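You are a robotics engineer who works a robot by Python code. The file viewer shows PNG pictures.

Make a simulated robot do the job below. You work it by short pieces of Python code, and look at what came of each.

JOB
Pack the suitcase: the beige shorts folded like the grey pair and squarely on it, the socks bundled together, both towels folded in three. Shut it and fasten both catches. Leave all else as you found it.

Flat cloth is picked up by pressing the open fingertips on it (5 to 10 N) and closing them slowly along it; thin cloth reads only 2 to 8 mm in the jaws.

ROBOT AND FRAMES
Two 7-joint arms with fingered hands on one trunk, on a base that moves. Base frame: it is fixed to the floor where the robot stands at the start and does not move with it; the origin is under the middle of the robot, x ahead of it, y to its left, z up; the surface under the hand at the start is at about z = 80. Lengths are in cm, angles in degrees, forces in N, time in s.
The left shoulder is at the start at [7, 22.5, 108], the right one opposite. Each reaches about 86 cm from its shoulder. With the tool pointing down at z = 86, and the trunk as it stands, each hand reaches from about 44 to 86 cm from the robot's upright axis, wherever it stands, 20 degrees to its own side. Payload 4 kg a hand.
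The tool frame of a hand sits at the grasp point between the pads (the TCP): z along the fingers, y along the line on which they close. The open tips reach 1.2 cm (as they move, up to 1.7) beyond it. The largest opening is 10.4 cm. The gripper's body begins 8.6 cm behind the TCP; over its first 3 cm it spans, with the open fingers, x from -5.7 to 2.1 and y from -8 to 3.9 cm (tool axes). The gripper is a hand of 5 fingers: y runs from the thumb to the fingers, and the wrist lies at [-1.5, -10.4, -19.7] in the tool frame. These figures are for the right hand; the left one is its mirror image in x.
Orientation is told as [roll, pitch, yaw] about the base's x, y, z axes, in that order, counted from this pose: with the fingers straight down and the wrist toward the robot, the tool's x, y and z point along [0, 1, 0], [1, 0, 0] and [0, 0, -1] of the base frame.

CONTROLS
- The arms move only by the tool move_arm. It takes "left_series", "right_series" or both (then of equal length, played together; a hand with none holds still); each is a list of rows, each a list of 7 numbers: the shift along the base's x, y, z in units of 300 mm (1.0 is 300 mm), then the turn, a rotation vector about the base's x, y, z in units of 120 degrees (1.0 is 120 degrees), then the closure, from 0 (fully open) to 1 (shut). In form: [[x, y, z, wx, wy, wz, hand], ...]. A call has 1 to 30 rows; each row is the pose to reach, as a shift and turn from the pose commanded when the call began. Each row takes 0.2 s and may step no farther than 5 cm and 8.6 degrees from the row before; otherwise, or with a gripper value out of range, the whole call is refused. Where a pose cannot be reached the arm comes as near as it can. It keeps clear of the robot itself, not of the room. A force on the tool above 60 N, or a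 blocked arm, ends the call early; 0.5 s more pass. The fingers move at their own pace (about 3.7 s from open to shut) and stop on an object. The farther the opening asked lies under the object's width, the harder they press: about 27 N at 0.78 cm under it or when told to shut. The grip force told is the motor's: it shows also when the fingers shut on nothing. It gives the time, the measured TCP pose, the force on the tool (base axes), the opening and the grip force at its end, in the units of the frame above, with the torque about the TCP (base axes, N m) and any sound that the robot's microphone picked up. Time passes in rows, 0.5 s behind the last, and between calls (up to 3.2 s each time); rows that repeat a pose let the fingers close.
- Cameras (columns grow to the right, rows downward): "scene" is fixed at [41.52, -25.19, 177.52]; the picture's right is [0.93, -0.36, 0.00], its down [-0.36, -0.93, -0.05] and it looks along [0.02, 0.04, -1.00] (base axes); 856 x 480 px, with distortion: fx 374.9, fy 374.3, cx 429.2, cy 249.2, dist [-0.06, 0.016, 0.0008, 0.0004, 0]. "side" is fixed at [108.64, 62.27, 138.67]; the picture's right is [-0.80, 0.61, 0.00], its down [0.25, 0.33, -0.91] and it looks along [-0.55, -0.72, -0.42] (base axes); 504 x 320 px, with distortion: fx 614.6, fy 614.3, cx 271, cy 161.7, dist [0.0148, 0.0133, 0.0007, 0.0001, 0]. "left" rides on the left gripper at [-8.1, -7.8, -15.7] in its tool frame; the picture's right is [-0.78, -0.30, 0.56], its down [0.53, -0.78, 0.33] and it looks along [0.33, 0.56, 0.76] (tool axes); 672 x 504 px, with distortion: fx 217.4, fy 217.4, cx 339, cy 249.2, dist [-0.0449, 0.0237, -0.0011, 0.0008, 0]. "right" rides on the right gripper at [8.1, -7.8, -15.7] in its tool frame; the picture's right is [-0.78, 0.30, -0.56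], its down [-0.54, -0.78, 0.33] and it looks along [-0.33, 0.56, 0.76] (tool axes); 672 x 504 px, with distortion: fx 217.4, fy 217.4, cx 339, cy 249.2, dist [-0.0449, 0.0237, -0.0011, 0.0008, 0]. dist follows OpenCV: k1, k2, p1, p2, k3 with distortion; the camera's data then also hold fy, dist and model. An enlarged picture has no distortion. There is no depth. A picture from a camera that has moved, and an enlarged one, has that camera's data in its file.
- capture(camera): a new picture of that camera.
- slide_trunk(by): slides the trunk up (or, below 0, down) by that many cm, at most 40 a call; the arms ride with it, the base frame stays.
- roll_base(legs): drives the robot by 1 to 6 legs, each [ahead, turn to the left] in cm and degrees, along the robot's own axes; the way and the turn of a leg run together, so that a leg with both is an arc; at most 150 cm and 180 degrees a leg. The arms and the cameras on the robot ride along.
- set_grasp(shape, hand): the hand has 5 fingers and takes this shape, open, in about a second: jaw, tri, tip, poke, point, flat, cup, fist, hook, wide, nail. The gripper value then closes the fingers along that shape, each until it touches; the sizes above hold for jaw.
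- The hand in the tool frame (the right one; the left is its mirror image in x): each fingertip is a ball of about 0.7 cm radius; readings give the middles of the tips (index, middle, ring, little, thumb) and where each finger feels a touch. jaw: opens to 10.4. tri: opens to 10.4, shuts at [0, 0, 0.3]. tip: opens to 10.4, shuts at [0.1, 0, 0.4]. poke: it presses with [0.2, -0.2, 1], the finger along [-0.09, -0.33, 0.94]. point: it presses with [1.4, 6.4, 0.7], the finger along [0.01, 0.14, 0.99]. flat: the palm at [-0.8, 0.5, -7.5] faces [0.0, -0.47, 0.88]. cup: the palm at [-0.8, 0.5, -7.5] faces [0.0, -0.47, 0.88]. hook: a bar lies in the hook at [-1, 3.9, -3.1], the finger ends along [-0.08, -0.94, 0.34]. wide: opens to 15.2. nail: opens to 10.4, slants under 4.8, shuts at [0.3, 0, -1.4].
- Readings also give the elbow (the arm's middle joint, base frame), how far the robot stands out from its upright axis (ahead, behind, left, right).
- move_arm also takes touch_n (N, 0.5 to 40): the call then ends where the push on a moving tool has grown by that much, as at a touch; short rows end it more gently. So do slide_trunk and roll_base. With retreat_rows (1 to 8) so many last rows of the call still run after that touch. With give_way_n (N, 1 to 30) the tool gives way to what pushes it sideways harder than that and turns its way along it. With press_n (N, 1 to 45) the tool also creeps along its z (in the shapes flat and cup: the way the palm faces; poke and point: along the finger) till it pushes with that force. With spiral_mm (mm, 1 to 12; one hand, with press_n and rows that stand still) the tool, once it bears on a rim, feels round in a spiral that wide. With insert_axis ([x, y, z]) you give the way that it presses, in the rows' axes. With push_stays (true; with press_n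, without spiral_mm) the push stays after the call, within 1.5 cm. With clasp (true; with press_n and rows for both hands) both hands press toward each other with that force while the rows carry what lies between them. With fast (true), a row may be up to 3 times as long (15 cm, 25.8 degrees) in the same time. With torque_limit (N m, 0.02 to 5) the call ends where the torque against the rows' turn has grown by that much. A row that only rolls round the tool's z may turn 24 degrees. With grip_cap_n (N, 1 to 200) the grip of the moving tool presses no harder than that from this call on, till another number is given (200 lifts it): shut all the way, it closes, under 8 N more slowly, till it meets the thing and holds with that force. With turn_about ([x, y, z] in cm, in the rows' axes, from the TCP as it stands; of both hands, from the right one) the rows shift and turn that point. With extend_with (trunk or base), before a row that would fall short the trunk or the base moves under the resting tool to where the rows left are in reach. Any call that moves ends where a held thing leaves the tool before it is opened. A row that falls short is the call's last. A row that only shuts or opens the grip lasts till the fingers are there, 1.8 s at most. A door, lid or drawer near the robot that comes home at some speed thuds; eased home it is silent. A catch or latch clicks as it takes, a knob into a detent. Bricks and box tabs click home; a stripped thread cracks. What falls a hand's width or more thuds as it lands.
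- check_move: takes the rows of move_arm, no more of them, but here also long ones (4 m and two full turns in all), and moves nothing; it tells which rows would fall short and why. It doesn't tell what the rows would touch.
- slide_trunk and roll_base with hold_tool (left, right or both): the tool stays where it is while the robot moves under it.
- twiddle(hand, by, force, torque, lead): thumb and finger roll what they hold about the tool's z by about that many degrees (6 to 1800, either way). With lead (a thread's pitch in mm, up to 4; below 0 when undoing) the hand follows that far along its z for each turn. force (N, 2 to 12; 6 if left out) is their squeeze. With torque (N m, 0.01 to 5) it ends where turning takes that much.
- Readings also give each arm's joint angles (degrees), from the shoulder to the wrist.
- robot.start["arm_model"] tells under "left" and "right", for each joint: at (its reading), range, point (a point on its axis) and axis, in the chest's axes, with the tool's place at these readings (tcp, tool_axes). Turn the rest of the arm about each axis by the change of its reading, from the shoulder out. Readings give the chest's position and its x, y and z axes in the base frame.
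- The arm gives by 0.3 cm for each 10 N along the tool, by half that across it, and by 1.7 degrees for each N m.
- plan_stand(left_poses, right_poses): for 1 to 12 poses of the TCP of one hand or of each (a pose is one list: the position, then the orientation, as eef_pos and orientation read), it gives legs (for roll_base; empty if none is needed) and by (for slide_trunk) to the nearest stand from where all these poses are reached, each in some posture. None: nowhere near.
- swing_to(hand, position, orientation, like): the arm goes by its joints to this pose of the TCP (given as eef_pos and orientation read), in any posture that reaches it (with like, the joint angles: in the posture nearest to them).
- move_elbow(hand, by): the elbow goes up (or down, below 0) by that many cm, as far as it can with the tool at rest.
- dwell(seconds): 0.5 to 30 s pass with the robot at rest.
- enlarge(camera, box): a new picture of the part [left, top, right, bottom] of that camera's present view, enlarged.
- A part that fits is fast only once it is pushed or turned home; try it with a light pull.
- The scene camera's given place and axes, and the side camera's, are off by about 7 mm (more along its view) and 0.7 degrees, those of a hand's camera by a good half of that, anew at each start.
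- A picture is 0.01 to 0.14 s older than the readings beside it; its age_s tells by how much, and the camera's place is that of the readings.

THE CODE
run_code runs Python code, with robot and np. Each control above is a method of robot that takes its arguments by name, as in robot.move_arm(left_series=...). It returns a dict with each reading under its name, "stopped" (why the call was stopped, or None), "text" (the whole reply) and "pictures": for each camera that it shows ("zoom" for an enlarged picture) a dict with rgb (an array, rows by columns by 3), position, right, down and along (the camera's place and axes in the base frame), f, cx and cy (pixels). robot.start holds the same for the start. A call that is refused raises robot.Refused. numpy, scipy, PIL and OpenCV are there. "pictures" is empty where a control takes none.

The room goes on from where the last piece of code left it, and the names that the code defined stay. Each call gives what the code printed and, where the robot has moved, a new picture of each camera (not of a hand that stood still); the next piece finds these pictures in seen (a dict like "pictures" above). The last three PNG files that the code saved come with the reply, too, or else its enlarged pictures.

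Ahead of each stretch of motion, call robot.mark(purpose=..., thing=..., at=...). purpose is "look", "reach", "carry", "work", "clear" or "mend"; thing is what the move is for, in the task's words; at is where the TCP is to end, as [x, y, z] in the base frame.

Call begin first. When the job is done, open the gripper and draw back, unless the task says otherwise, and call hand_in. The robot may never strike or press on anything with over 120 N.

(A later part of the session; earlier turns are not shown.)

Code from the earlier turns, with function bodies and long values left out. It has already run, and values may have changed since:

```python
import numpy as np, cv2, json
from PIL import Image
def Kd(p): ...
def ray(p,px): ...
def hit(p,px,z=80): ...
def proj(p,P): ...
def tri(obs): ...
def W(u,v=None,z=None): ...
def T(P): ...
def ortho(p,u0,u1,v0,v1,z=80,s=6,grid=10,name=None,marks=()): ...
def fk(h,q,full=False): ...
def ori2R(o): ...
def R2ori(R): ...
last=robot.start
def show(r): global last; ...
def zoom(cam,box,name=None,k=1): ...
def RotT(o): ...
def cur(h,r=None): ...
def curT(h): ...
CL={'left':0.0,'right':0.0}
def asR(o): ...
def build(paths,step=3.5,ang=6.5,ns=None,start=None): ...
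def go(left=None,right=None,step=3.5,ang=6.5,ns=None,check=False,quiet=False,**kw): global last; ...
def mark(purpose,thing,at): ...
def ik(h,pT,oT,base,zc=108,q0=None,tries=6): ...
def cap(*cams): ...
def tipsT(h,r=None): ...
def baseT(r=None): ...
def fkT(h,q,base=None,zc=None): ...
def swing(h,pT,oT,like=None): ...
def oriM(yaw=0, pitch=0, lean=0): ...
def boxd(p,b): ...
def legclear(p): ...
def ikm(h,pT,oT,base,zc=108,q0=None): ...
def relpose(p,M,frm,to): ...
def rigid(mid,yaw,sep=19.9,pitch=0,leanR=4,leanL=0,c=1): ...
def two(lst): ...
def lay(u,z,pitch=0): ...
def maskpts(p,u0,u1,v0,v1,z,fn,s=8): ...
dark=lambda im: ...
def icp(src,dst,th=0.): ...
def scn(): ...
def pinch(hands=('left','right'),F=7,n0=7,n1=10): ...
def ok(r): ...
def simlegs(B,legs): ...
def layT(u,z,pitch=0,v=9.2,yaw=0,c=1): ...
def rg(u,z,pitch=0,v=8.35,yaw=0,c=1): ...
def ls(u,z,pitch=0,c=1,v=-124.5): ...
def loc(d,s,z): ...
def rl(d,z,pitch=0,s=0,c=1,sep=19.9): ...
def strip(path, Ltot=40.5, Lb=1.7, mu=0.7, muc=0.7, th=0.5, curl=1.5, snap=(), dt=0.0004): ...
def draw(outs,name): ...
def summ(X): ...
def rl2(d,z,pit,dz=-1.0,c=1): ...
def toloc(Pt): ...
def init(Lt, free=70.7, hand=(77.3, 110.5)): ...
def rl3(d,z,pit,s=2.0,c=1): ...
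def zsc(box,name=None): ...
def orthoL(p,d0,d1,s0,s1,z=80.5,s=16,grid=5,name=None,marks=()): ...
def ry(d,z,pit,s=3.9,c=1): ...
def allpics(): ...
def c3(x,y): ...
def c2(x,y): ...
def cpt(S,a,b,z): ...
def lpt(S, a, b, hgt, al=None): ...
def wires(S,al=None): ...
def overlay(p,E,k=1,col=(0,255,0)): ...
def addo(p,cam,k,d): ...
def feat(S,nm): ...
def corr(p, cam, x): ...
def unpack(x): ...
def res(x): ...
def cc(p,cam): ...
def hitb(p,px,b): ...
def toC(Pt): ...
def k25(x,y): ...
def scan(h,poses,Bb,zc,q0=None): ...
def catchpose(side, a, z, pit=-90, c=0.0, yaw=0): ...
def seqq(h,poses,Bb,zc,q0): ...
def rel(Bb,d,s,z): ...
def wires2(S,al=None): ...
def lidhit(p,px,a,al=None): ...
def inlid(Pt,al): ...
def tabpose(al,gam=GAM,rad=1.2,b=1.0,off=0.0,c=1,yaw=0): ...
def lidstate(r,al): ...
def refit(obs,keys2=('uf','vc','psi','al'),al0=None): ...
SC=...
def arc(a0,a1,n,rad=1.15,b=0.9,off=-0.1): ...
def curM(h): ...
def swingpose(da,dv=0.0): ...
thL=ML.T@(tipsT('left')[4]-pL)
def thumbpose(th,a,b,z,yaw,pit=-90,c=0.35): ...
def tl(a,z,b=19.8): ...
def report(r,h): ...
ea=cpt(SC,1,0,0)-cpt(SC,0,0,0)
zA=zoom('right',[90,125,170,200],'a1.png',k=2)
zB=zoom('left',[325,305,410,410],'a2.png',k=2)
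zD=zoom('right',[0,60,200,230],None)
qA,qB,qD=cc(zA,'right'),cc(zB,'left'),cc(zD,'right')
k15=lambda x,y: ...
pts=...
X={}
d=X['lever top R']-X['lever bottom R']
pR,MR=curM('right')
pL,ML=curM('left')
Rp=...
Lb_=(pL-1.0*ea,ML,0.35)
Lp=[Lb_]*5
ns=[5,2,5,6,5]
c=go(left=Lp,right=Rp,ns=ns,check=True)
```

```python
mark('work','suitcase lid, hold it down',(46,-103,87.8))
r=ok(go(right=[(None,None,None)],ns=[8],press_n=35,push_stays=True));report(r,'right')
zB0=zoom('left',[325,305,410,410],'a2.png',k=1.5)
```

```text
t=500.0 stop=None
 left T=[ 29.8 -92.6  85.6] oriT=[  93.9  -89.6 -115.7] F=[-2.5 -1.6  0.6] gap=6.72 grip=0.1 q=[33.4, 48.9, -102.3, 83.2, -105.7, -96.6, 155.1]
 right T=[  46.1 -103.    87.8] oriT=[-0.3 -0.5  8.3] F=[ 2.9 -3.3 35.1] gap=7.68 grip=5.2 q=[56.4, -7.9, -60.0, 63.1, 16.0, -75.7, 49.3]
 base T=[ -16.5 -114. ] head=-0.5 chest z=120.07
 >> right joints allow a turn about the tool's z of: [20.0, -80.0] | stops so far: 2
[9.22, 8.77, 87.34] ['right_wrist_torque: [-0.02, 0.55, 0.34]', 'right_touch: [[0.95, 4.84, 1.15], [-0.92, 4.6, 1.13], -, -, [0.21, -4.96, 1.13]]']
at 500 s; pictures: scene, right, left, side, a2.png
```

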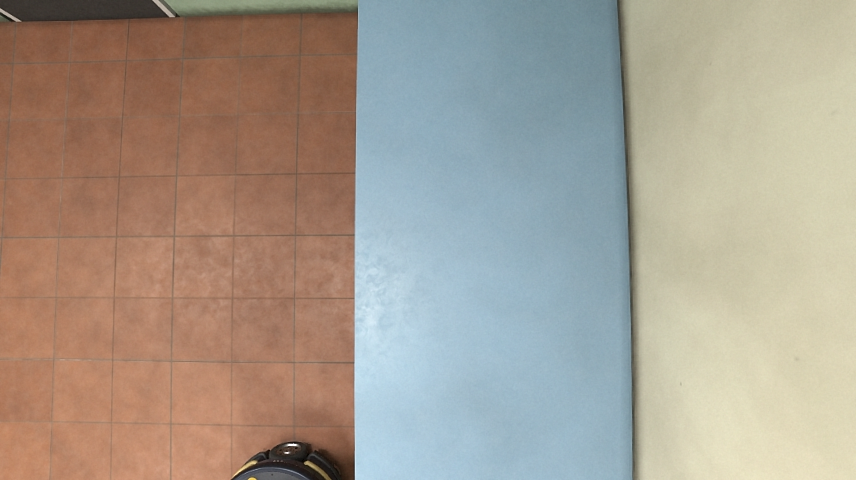

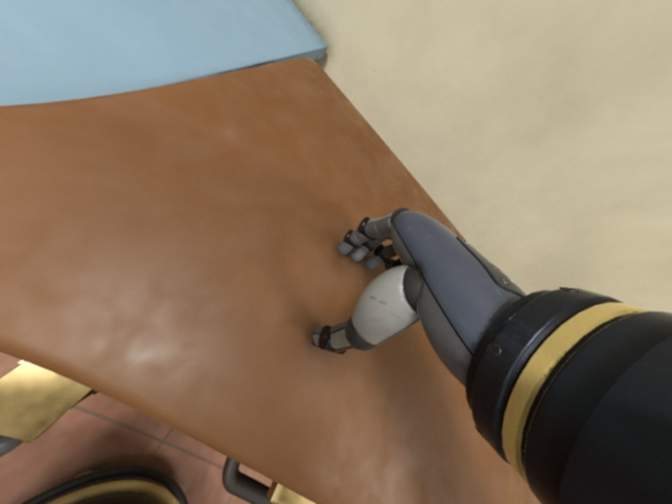

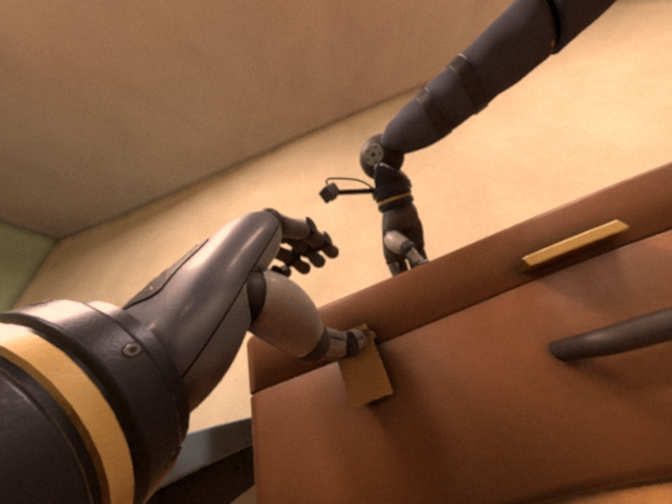

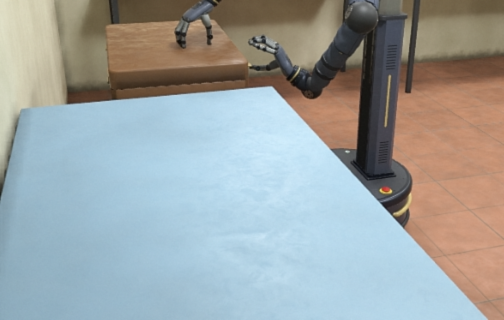

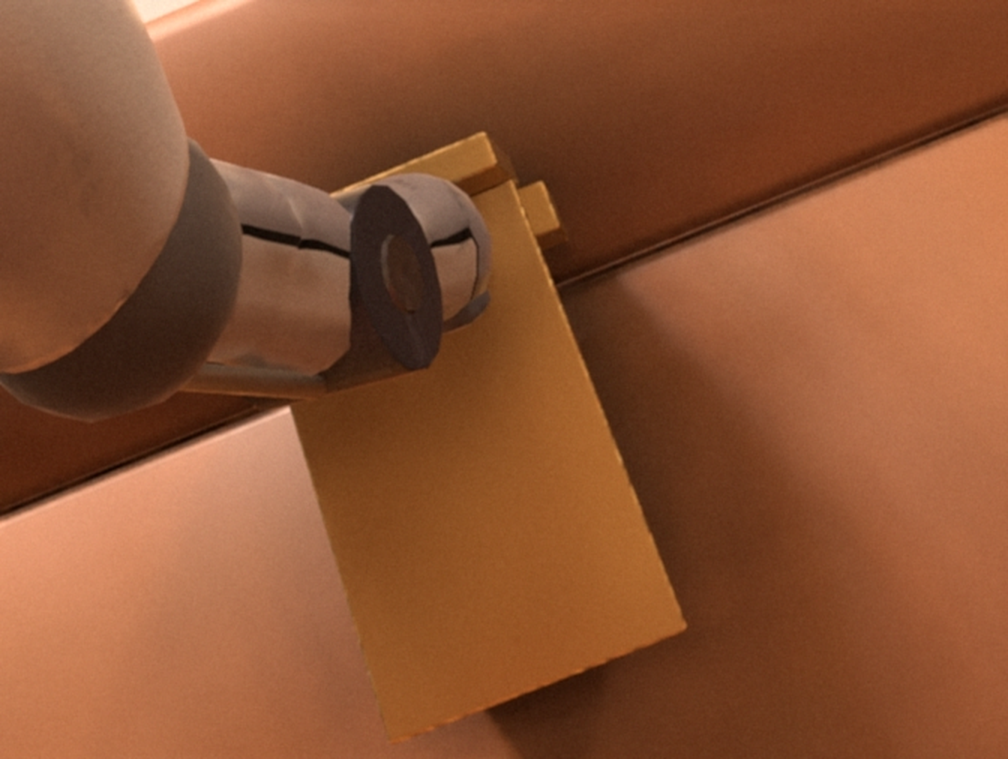

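```python
pL,ML=curM('left')
mark('work','left catch, fasten it',pL+0.8*ea)
r=go(left=[(pL+2.2*ea+[0,0,0.1],ML,0.35)],ns=[11],touch_n=32);report(r,'left')
zB1=zoom('left',[325,305,410,410],'a2.png',k=1.5);zC=zoom('side',[232,44,274,72],'a3.png',k=2)
```

```text
t=502.7 stop=None
 left T=[ 31.  -92.4  85.6] oriT=[  1.5 -88.6 -23.5] F=[-19.1   1.2  -1.1] gap=6.72 grip=0.0 q=[34.4, 49.0, -101.8, 82.9, -104.4, -94.0, 156.5]
 right T=[  45.8 -102.8   87.7] oriT=[-0.1  0.2  8.4] F=[ 3.4 -2.4 34.1] gap=6.52 grip=0.7 q=[56.6, -8.2, -59.7, 62.2, 16.7, -75.7, 48.8]
 base T=[ -16.5 -114. ] head=-0.5 chest z=120.07
 >> left joints allow a turn about the tool's z of: [130.0, -20.0] | heard: click | stops so far: 2
[-1.33, 19.76, 81.47] ['left_wrist_torque: [0.5, 0.81, 0.3]', 'left_touch: [-, -, -, -, [0.39, -4.52, 1.12]]', 'heard: click']
at 503 s; pictures: scene, right, left, side, a2.png, a3.png
```

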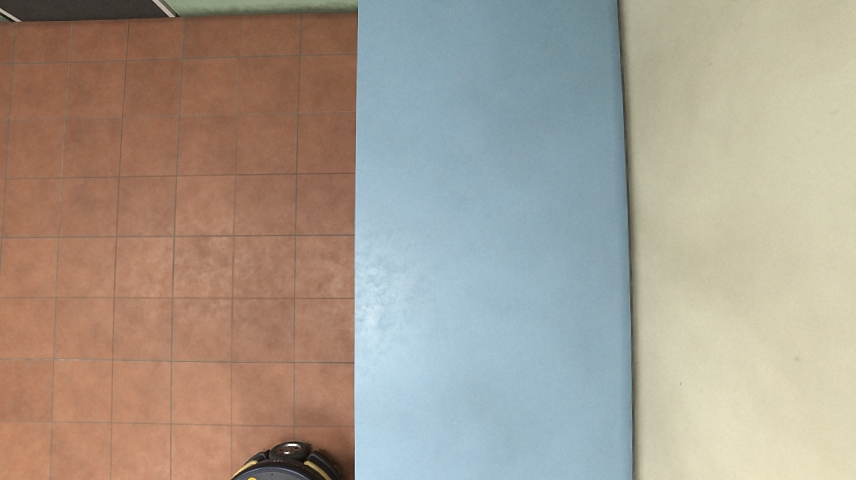

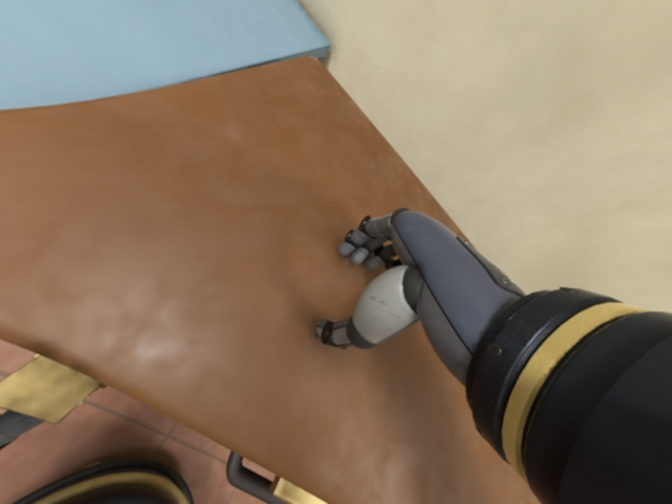

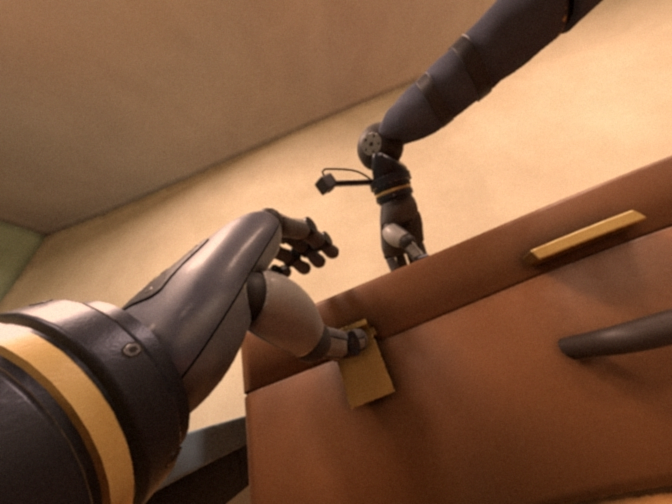

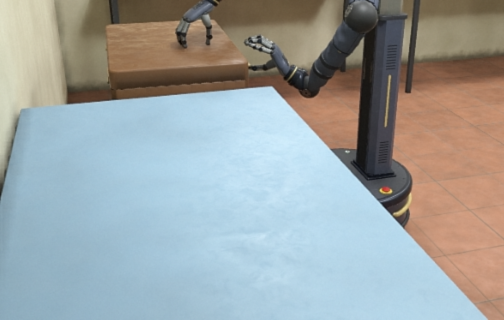

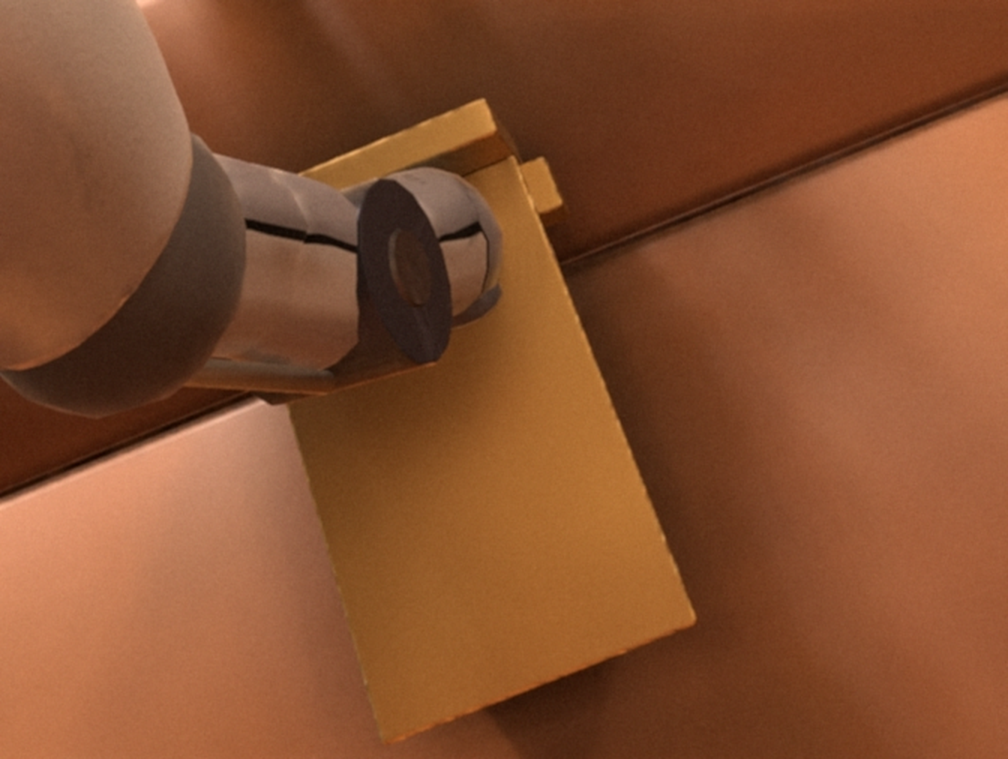

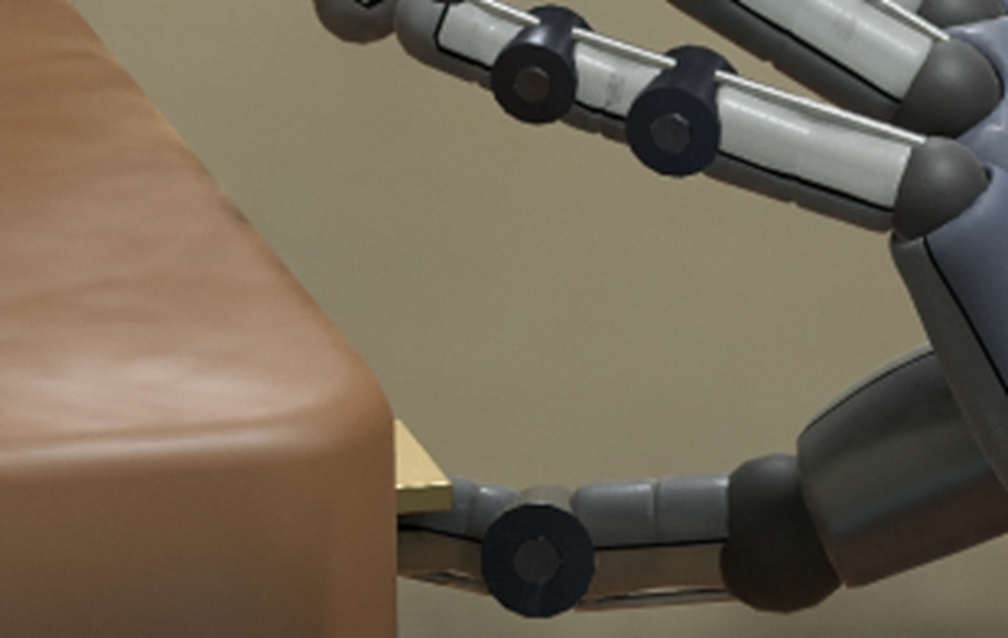

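```python
PF=cap('left','right');zside3=zoom('side',[80,0,290,120],None)
E=wires2(SC,0)
Image.fromarray(overlay(cc(PF['left'],'left'),E,2)).save('a1.png');Image.fromarray(overlay(cc(zside3,'side'),E,2.5)).save('a2.png')
Bq=tuple(float(x) for x in baseT());qL0=last['left_joint angles']
for yw in (-21,-30,-40):
    for pit in (-90,-82):
        o,Q=scan('left',[thumbpose(thL,-8,0,77,yw,pit),thumbpose(thL,-7.5,-19,75.7,yw,pit),thumbpose(thL,-3.3,-20,75.7,yw,pit),thumbpose(thL,-1,-20,81.3,yw,pit)],Bq,120,qL0);print(yw,pit,o,Q[2][0],Q[2][1])
```

```text
-21 -90 [24.6, 13.0, 6.6, 15.5] [  22.  -16.  -90.   29. -114.  -90.  146.] [   2. -103.   91.]
-21 -82 [26.1, 18.2, 14.0, 19.3] [  22.   -9.  -90.   46. -107.  -80.  136.] [  3. -99.  90.]
-30 -90 [24.8, 17.8, 12.2, 19.8] [  25.  -11.  -95.   35. -114.  -86.  150.] [   4. -100.   91.]
-30 -82 [30.1, 22.6, 18.7, 23.7] [  25.   -4.  -92.   51. -111.  -74.  142.] [  4. -96.  90.]
-40 -90 [20.0, 20.8, 15.0, 22.5] [  31.   -8. -107.   38. -107.  -86.  157.] [  7. -98.  92.]
-40 -82 [24.4, 25.8, 21.9, 26.9] [  32.   -1. -103.   53. -106.  -74.  149.] [  8. -94.  92.]
at 503 s; pictures: a1.png, a2.png
```

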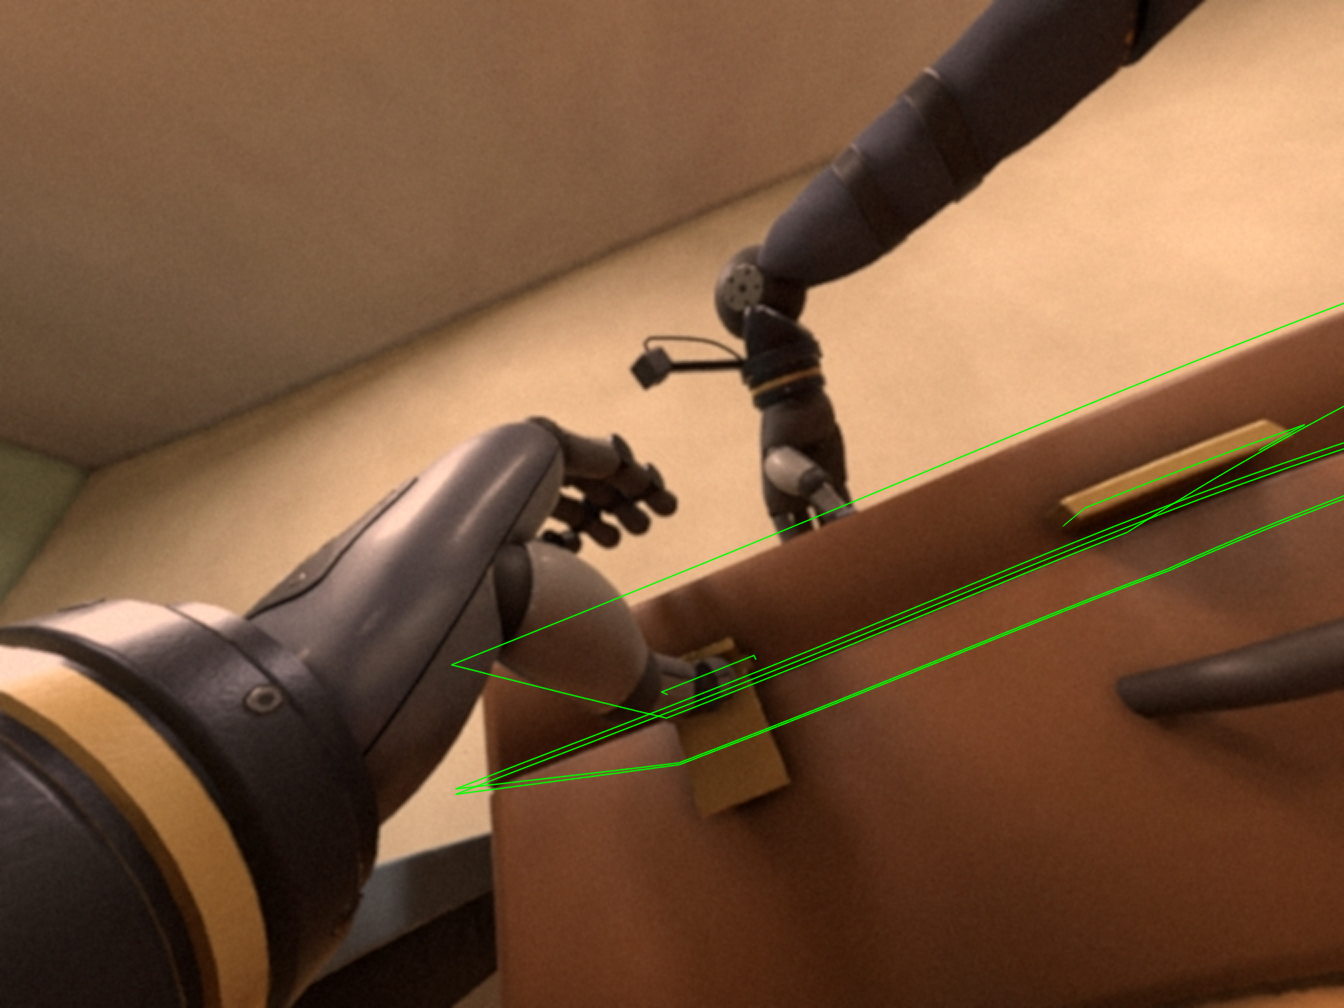

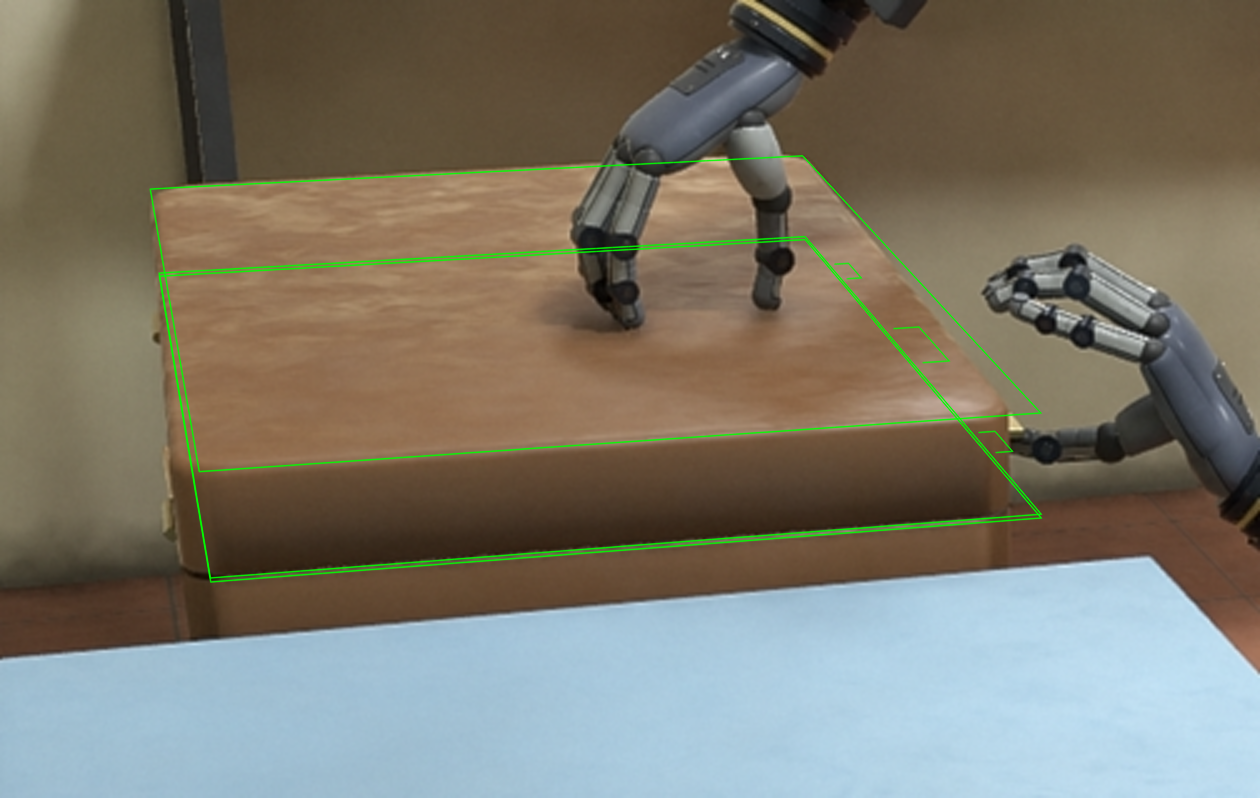

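```python
SC['uf']+=0.4;SC['psi']-=1.2;SC['vc']+=0.2;PSI=SC['psi'];ea=cpt(SC,1,0,0)-cpt(SC,0,0,0)
def tr_(a,z,b=-20.3): return thumbpose(thL,a,b,z,-24,-86)
pL,ML=curM('left');pR,MR=curM('right')
Lp=[(pL-4.5*ea-[0,0,0.3],ML,0.35),thumbpose(thL,-10,13,80,-21,-89),thumbpose(thL,-10.5,-12,76.5,-24,-86),tr_(-9.2,75.7,-18.8)]
Rp=[(pR,MR,0.3),(pR+[0,-1.5,3.2],MR,0.3),(np.array([46,-120,91.]),oriM(2,0,0),0.3),(np.array([46,-124,89.8]),oriM(0,0,0),0.3)]
ns=[3,3,8,3]
c=go(left=Lp,right=Rp,ns=ns,check=True)
c2_=go(left=Lp+[tr_(-3.3,75.7),tr_(-3.3,79.2),tr_(-0.5,81.2)],right=Rp+[Rp[-1]]*3,check=True)
if 'every row' in c['text'] and 'every row' in c2_['text']:
    mark('reach','right catch',tr_(-3.3,75.7)[0])
    r=ok(go(left=Lp,right=Rp,ns=ns));report(r,'left')
```

```text
17 rows: every row is in reach
left fingertips at the last pose, as now bent (base frame): [[-23.1, -131.8, 83.9], [-21.8, -130.5, 83.9], [-20.9, -129.2, 84.0], [-20.7, -127.3, 84.0], [-23.1, -131.0, 75.6]]
right fingertips at the last pose, as now bent (base frame): [[3.9, -133.7, 86.9], [3.3, -135.1, 87.1], [3.0, -136.8, 87.4], [2.6, -138.3, 88.7], [-3.8, -131.5, 87.1]]
19 rows: left hand would fall short: row 16, 17 (row 16: the arm would meet the robot's body; short by 0.9 cm and 0.0 degrees; another posture of the arm reaches the last pose; with extend_with the robot looks for a place from which the rows are in reach)
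left fingertips at the last pose, as now bent (base frame): [[-15.7, -136.5, 89.4], [-14.4, -135.2, 89.4], [-13.4, -133.9, 89.5], [-13.3, -132.0, 89.5], [-15.6, -135.8, 81.1]]
right fingertips at the last pose, as now bent (base frame): [[3.9, -133.7, 86.9], [3.3, -135.1, 87.1], [3.0, -136.8, 87.4], [2.6, -138.3, 88.7], [-3.8, -131.5, 87.1]]
at 503 s; pictures: scene, side
```

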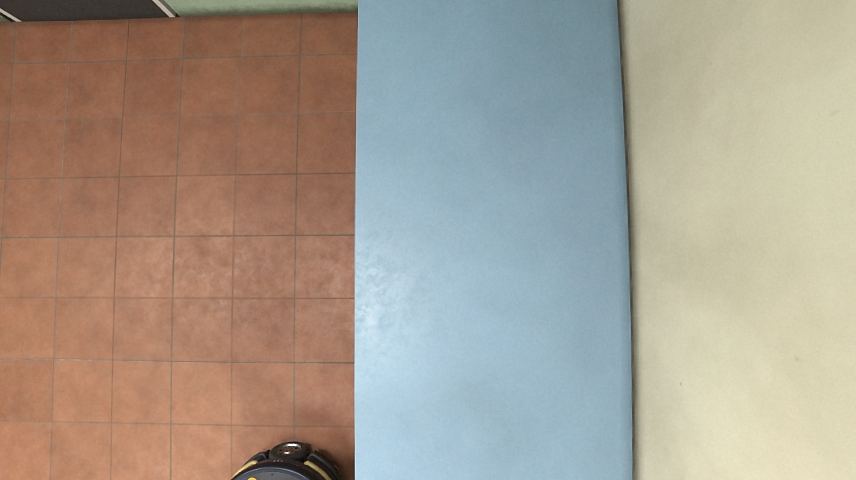

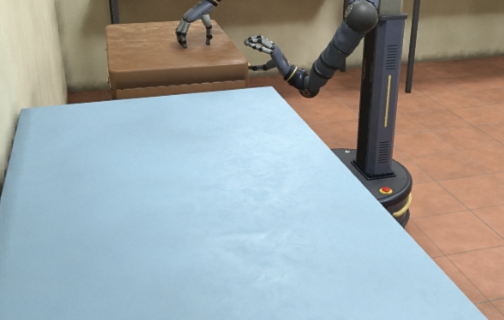

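```python
import re,json
def cmdoff(h):
    r=robot.check_move(**{h+'_series':[[0,0,0,0,0,0,CL[h]]]})
    tp=np.array(json.loads(re.search(r'\(base frame\): (\[\[.*\]\])',r['text']).group(1)))
    return np.array([T(t) for t in tp]).mean(0)-tipsT(h).mean(0)
oL,oR=cmdoff('left'),cmdoff('right');print(oL.round(2),oR.round(2))
for yw,pit in ((-24,-80),(-33,-86),(-33,-82),(-40,-84)):
    f=lambda a,z,b=-20.3:(lambda P_:(P_[0]-oL,P_[1],P_[2]))(thumbpose(thL,a,b,z,yw,pit))
    Lp=[(pL-4.5*ea-[0,0,0.3],ML,0.35),thumbpose(thL,-10,13,80,-21,-89),f(-10.5,76.5,-11),f(-8,75.8,-17.5),f(-3.3,75.8),f(-3.3,79.2),f(-0.2,81.2)]
    print(yw,pit,end=' ');c=robot.check_move(left_series=build({'left':Lp})['left']);print(c['text'].split('\n')[0])
```

```text
[ 1.25 -0.03 -0.06] [ 0.07 -0.43 -2.41]
-24 -80 every row is in reach
-33 -86 every row is in reach
-33 -82 every row is in reach
-40 -84 every row is in reach
at 503 s; pictures: scene, side
```

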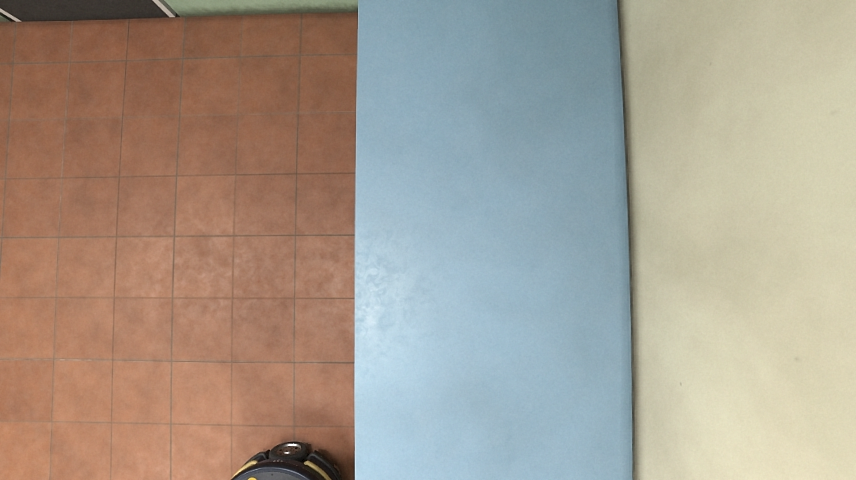

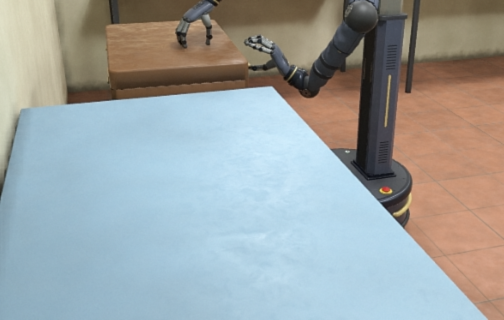

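```python
def tr_(a,z,b=-20.5): return thumbpose(thL,a,b,z,-32,-86)
sub=lambda P_,o:(P_[0]-o,P_[1],P_[2])
Lp=[(pL-4.5*ea-[0,0,0.3],ML,0.35),thumbpose(thL,-10,13,80,-22,-89),sub(tr_(-9.8,76.5,-11),oL),sub(tr_(-7.8,75.8,-17.6),oL)]
Rp=[(pR-oR*0.3,MR,0.3),(pR-oR+[0,-1.5,2.0],MR,0.3),(np.array([46,-120,90.])-oR,oriM(2,0,0),0.3),(np.array([46,-124,88.7])-oR,oriM(0,0,0),0.3)]
ns=[3,4,8,3]
c=go(left=Lp,right=Rp,ns=ns,check=True)
if 'every row' in c['text']:
    mark('reach','right catch',tr_(-3.3,75.8)[0])
    r=ok(go(left=Lp,right=Rp,ns=ns));report(r,'left')
    zE=zoom('left',[315,265,425,375],'a2.png',k=2);zF=zoom('side',[212,30,296,86],'a3.png',k=2.5)
```

```text
18 rows: every row is in reach
left fingertips at the last pose, as now bent (base frame): [[-22.7, -130.7, 84.1], [-21.2, -129.7, 84.1], [-20.1, -128.5, 84.2], [-19.7, -126.6, 84.2], [-22.5, -130.0, 75.8]]
right fingertips at the last pose, as now bent (base frame): [[4.0, -133.2, 88.3], [3.4, -134.7, 88.4], [3.1, -136.4, 88.7], [2.7, -137.9, 90.0], [-3.7, -131.1, 88.4]]
t=504.5 stop=stopped in row 7 (right hand): the held thing left the tool; the commanded pose is now the measured one
 left T=[ 24.5 -98.2  84.3] oriT=[169.4 -89.9 166.7] F=[-1.2 -2.3  1.4] gap=6.72 grip=0.1 q=[28.8, 44.9, -104.0, 87.5, -110.2, -98.4, 146.2]
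 right T=[  45.9 -104.2   89.3] oriT=[-0.6  0.4  8.1] F=[ 2.1 -0.7 -1.2] gap=7.2 grip=0.1 q=[64.0, -2.6, -70.4, 67.7, 27.5, -76.8, 56.3]
 base T=[ -16.5 -114. ] head=-0.5 chest z=119.98
 >> left joints allow a turn about the tool's z of: [120.0, -40.0] | right joints allow a turn about the tool's z of: [40.0, -90.0] | stops so far: 2 | stopped in row 7 (right hand): the held thing left the tool; the commanded pose is now the measured one
Traceback (most recent call last):
  File "code152", line 9, in <module>
    r=ok(go(left=Lp,right=Rp,ns=ns));report(r,'left')
  File "code49", line 3, in ok
    assert r['stopped'] is None, r['stopped']
           ^^^^^^^^^^^^^^^^^^^^
AssertionError: stopped in row 7 (right hand): the held thing left the tool; the commanded pose is now the measured one
at 504 s; pictures: scene, right, left, side
```

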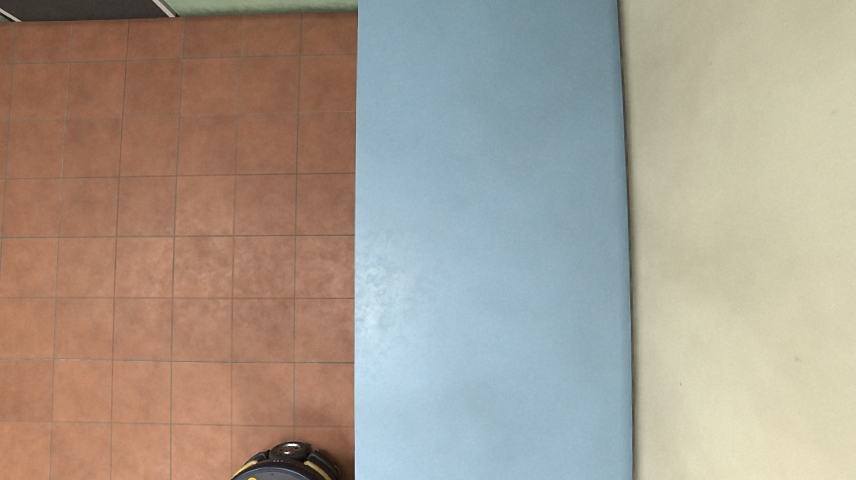

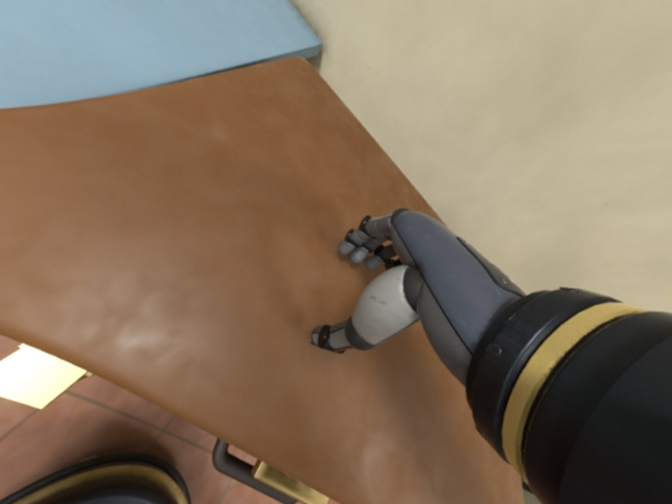

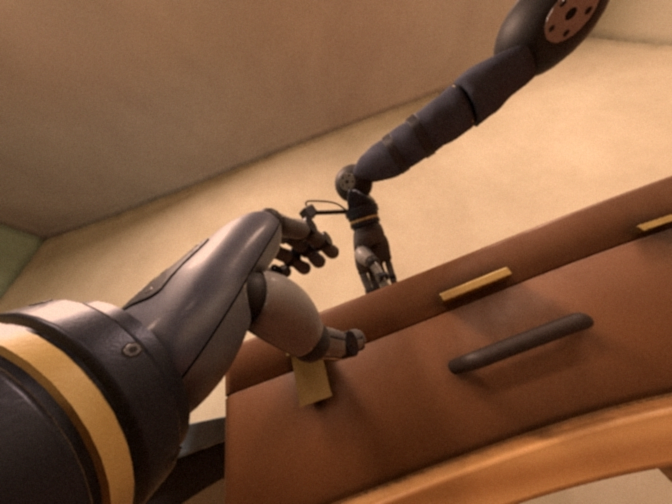

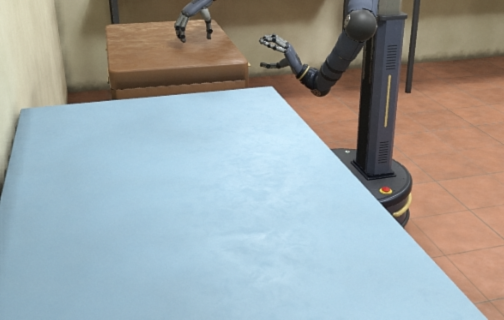

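```python
zG=zoom('left',[270,320,370,420],'a1.png',k=1.5)
Lp=[tr_(-9.8,76.5,-11),tr_(-7.8,75.8,-17.6)]
Rp=[(np.array([46,-120,90.]),oriM(2,0,0),0.3),(np.array([46,-124,88.7]),oriM(0,0,0),0.3)]
ns=[8,3]
c=go(left=Lp,right=Rp,ns=ns,check=True)
if 'every row' in c['text']:
    r=ok(go(left=Lp,right=Rp,ns=ns));report(r,'left')
    zE=zoom('left',[315,265,425,375],'a2.png',k=2);zF=zoom('side',[212,30,296,86],'a3.png',k=2.5)
```

```text
11 rows: every row is in reach
left fingertips at the last pose, as now bent (base frame): [[-22.6, -130.7, 84.1], [-21.1, -129.7, 84.1], [-20.0, -128.5, 84.2], [-19.6, -126.6, 84.3], [-22.5, -129.8, 75.8]]
right fingertips at the last pose, as now bent (base frame): [[4.1, -133.2, 88.3], [3.5, -134.8, 88.3], [3.0, -136.4, 88.7], [2.7, -137.9, 90.0], [-4.3, -130.7, 88.4]]
t=507.8 stop=None
 left T=[  24.2 -129.5   80.1] oriT=[ -0.5 -86.1 -33.5] F=[-2.1 -1.   0.6] gap=6.72 grip=0.2 q=[26.4, 2.0, -102.8, 58.9, -107.3, -83.6, 139.8]
 right T=[  45.9 -124.    88.7] oriT=[ 0.  -0.2  0.2] F=[ 1.7 -0.2  0.4] gap=7.24 grip=0.1 q=[57.6, 26.0, -64.4, 90.9, 30.5, -77.7, 55.9]
 base T=[ -16.5 -114. ] head=-0.5 chest z=119.97
 >> left joints allow a turn about the tool's z of: [90.0, -50.0] | right joints allow a turn about the tool's z of: [110.0, -120.0] | stops so far: 2
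[-7.8, -17.64, 75.83] ['left_wrist_torque: [0.29, 0.25, 0.36]']
at 508 s; pictures: scene, right, left, side, a1.png, a2.png, a3.png
```

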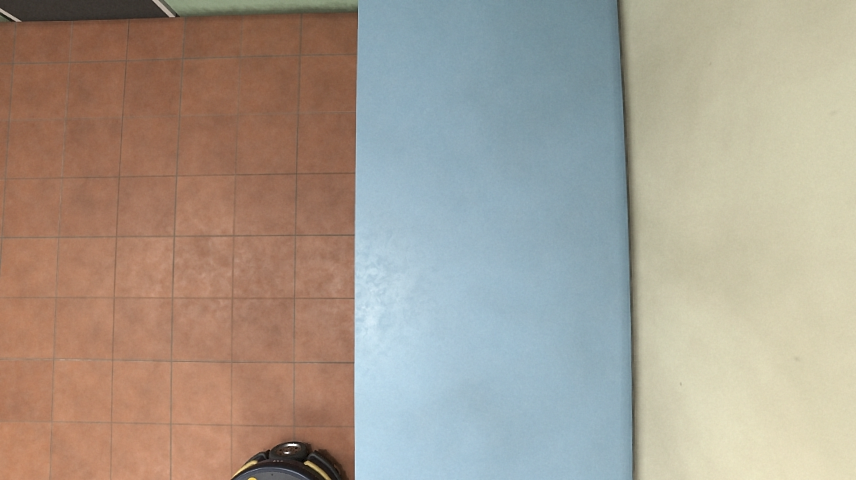

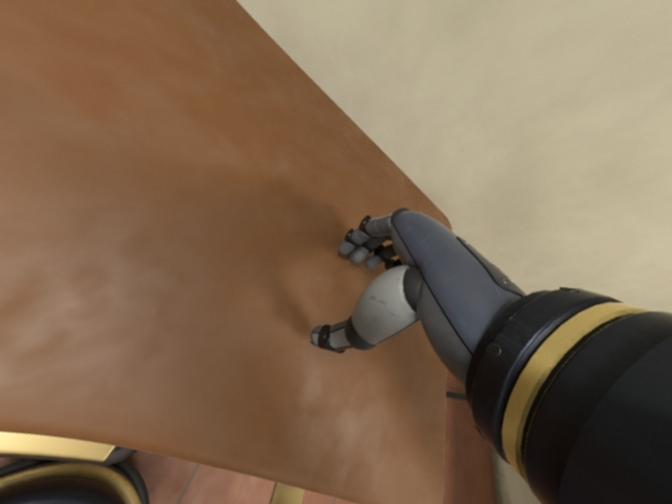

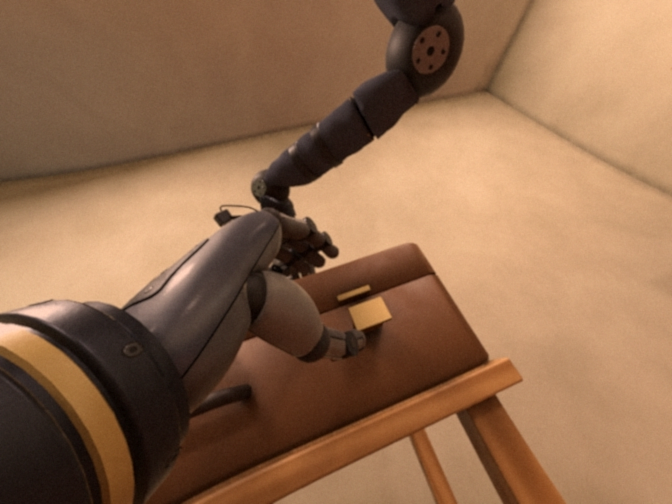

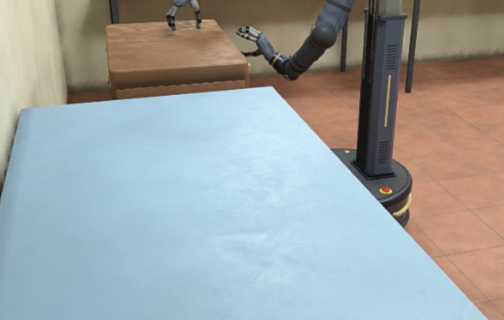

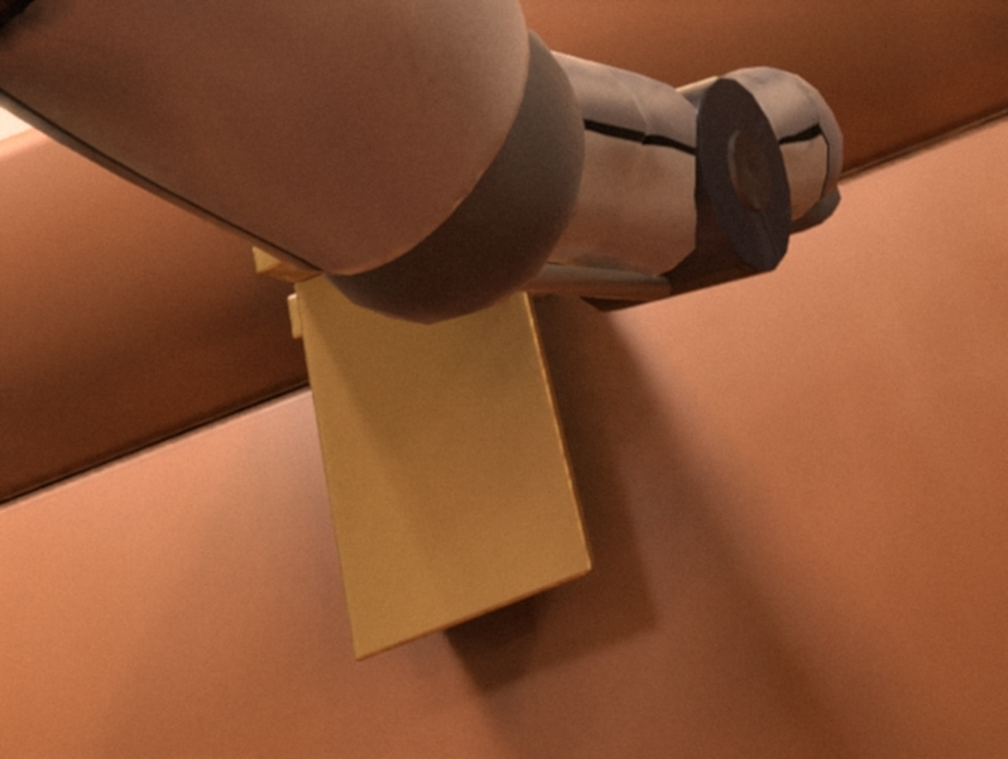

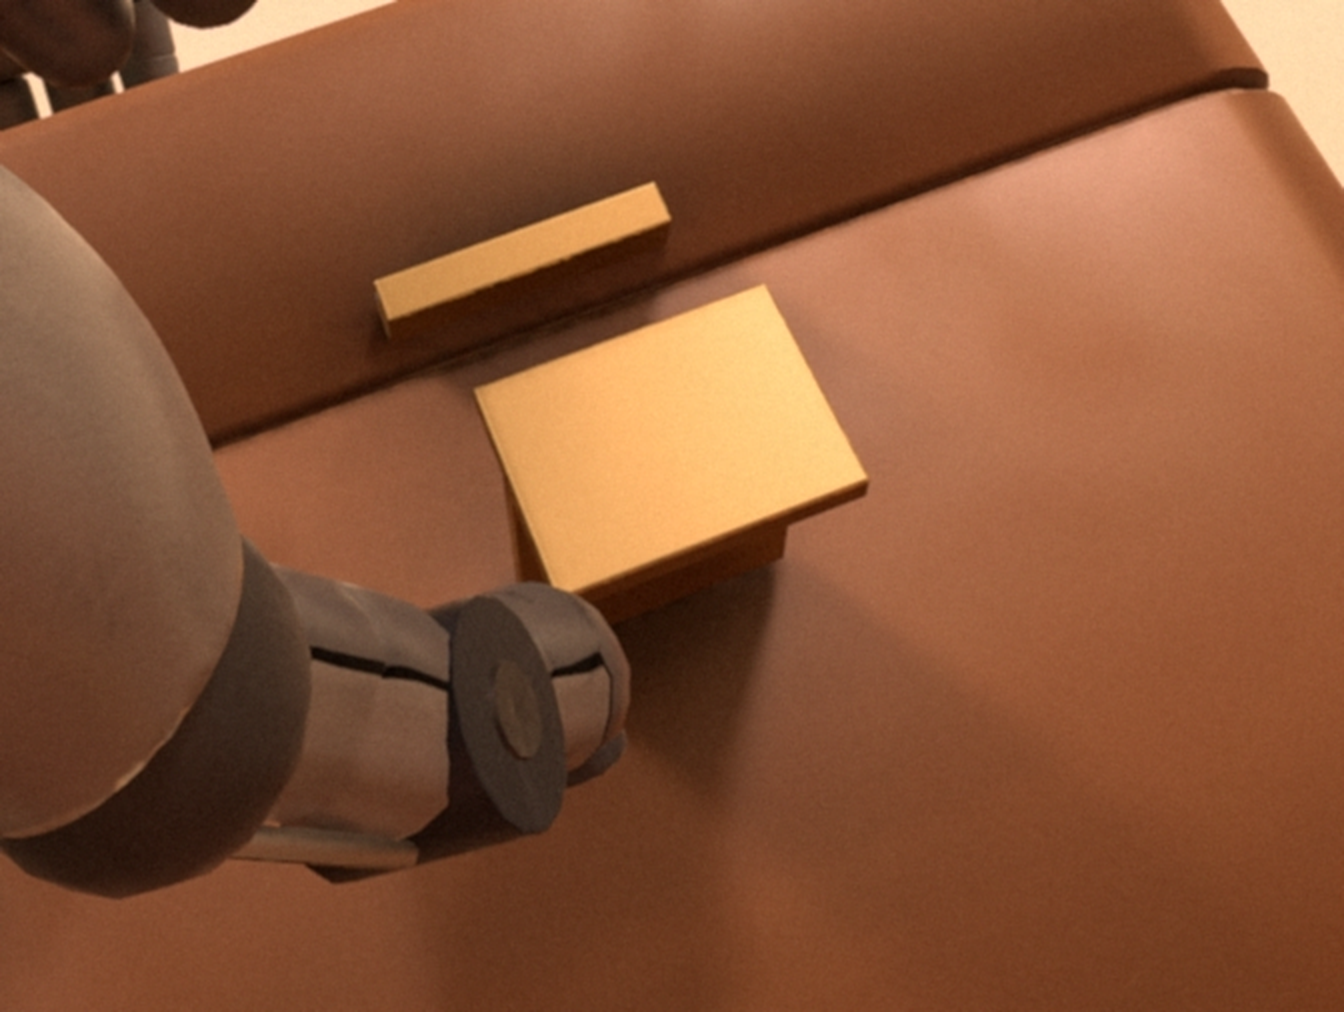

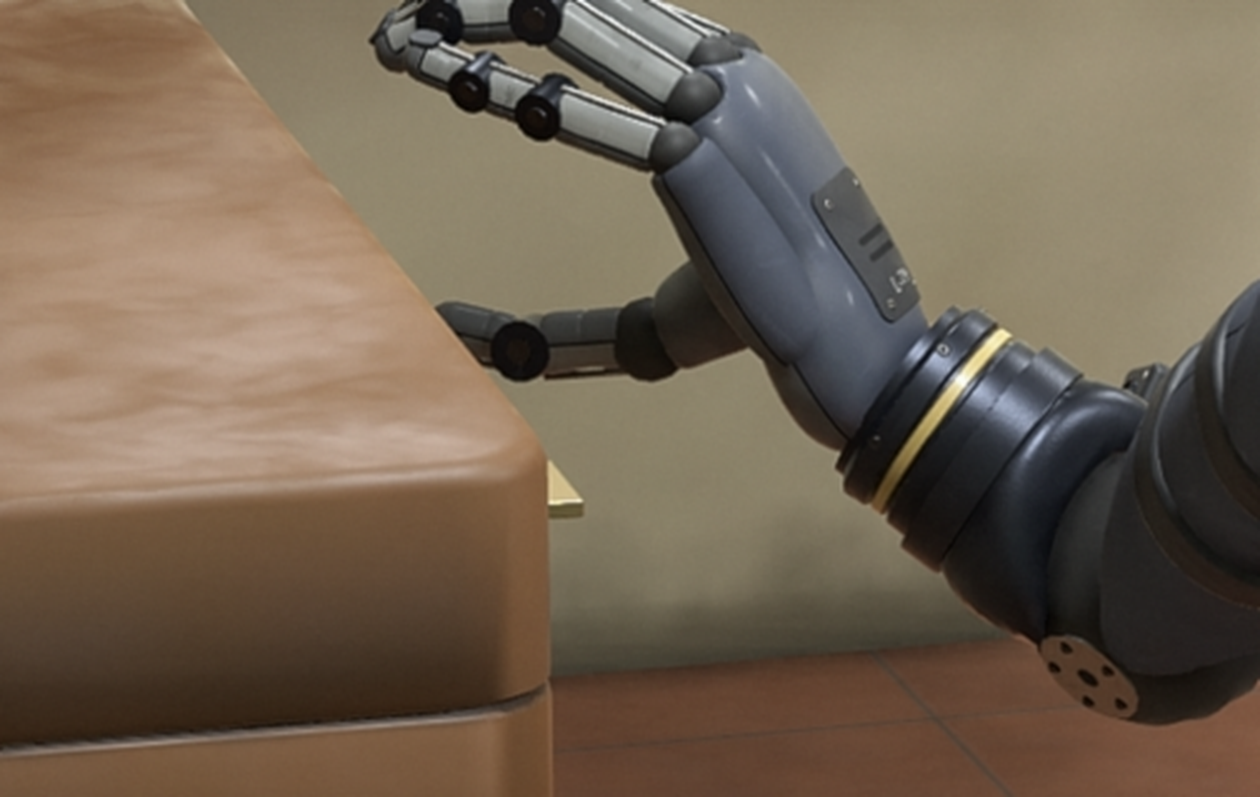

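```python
def hita(p,px,a):
    o=T(p['position']);d=T(ray(p,px)[0]);n=cpt(SC,1,0,0)-cpt(SC,0,0,0);t=((cpt(SC,a,0,0)-o)@n)/(d@n);return o+t*d
qE=cc(zE,'left')
for nm,a,pxs in (('keeper top',-0.95,[(377,284),(654,183)]),('T top',-5.0,[(477,390),(766,287)]),('T bottom',-5.45,[(563,592),(868,480)])):
    print(nm,[toC(hita(qE,c2(*px),a)).round(2).tolist() for px in pxs])
PG=cap('right');qg=cc(PG['right'],'right')
print('lever edges',[toC(T(hit(qg,px,78.6))).round(2).tolist() for px in ((277,484),(304,490))],'tab',[toC(T(hit(qg,px,83.1))).round(2).tolist() for px in ((103,461),)])
print('lid front edge',[toC(T(hit(qg,px,86.4))).round(2).tolist() for px in ((10,432),(150,454),(330,495))])
```

```text
keeper top [[-0.95, -18.12, 82.12], [-0.95, -22.07, 82.17]]
T top [[-5.0, -18.44, 79.26], [-5.0, -21.79, 79.24]]
T bottom [[-5.45, -18.48, 76.98], [-5.45, -21.77, 76.94]]
lever edges [[-2.05, -18.03, 78.6], [-1.99, -21.19, 78.6]] tab [[-1.36, -3.93, 83.1]]
lid front edge [[0.16, -0.08, 86.4], [0.1, -5.54, 86.4], [0.21, -18.2, 86.4]]
at 508 s; pictures: none, as the robot has not moved
```

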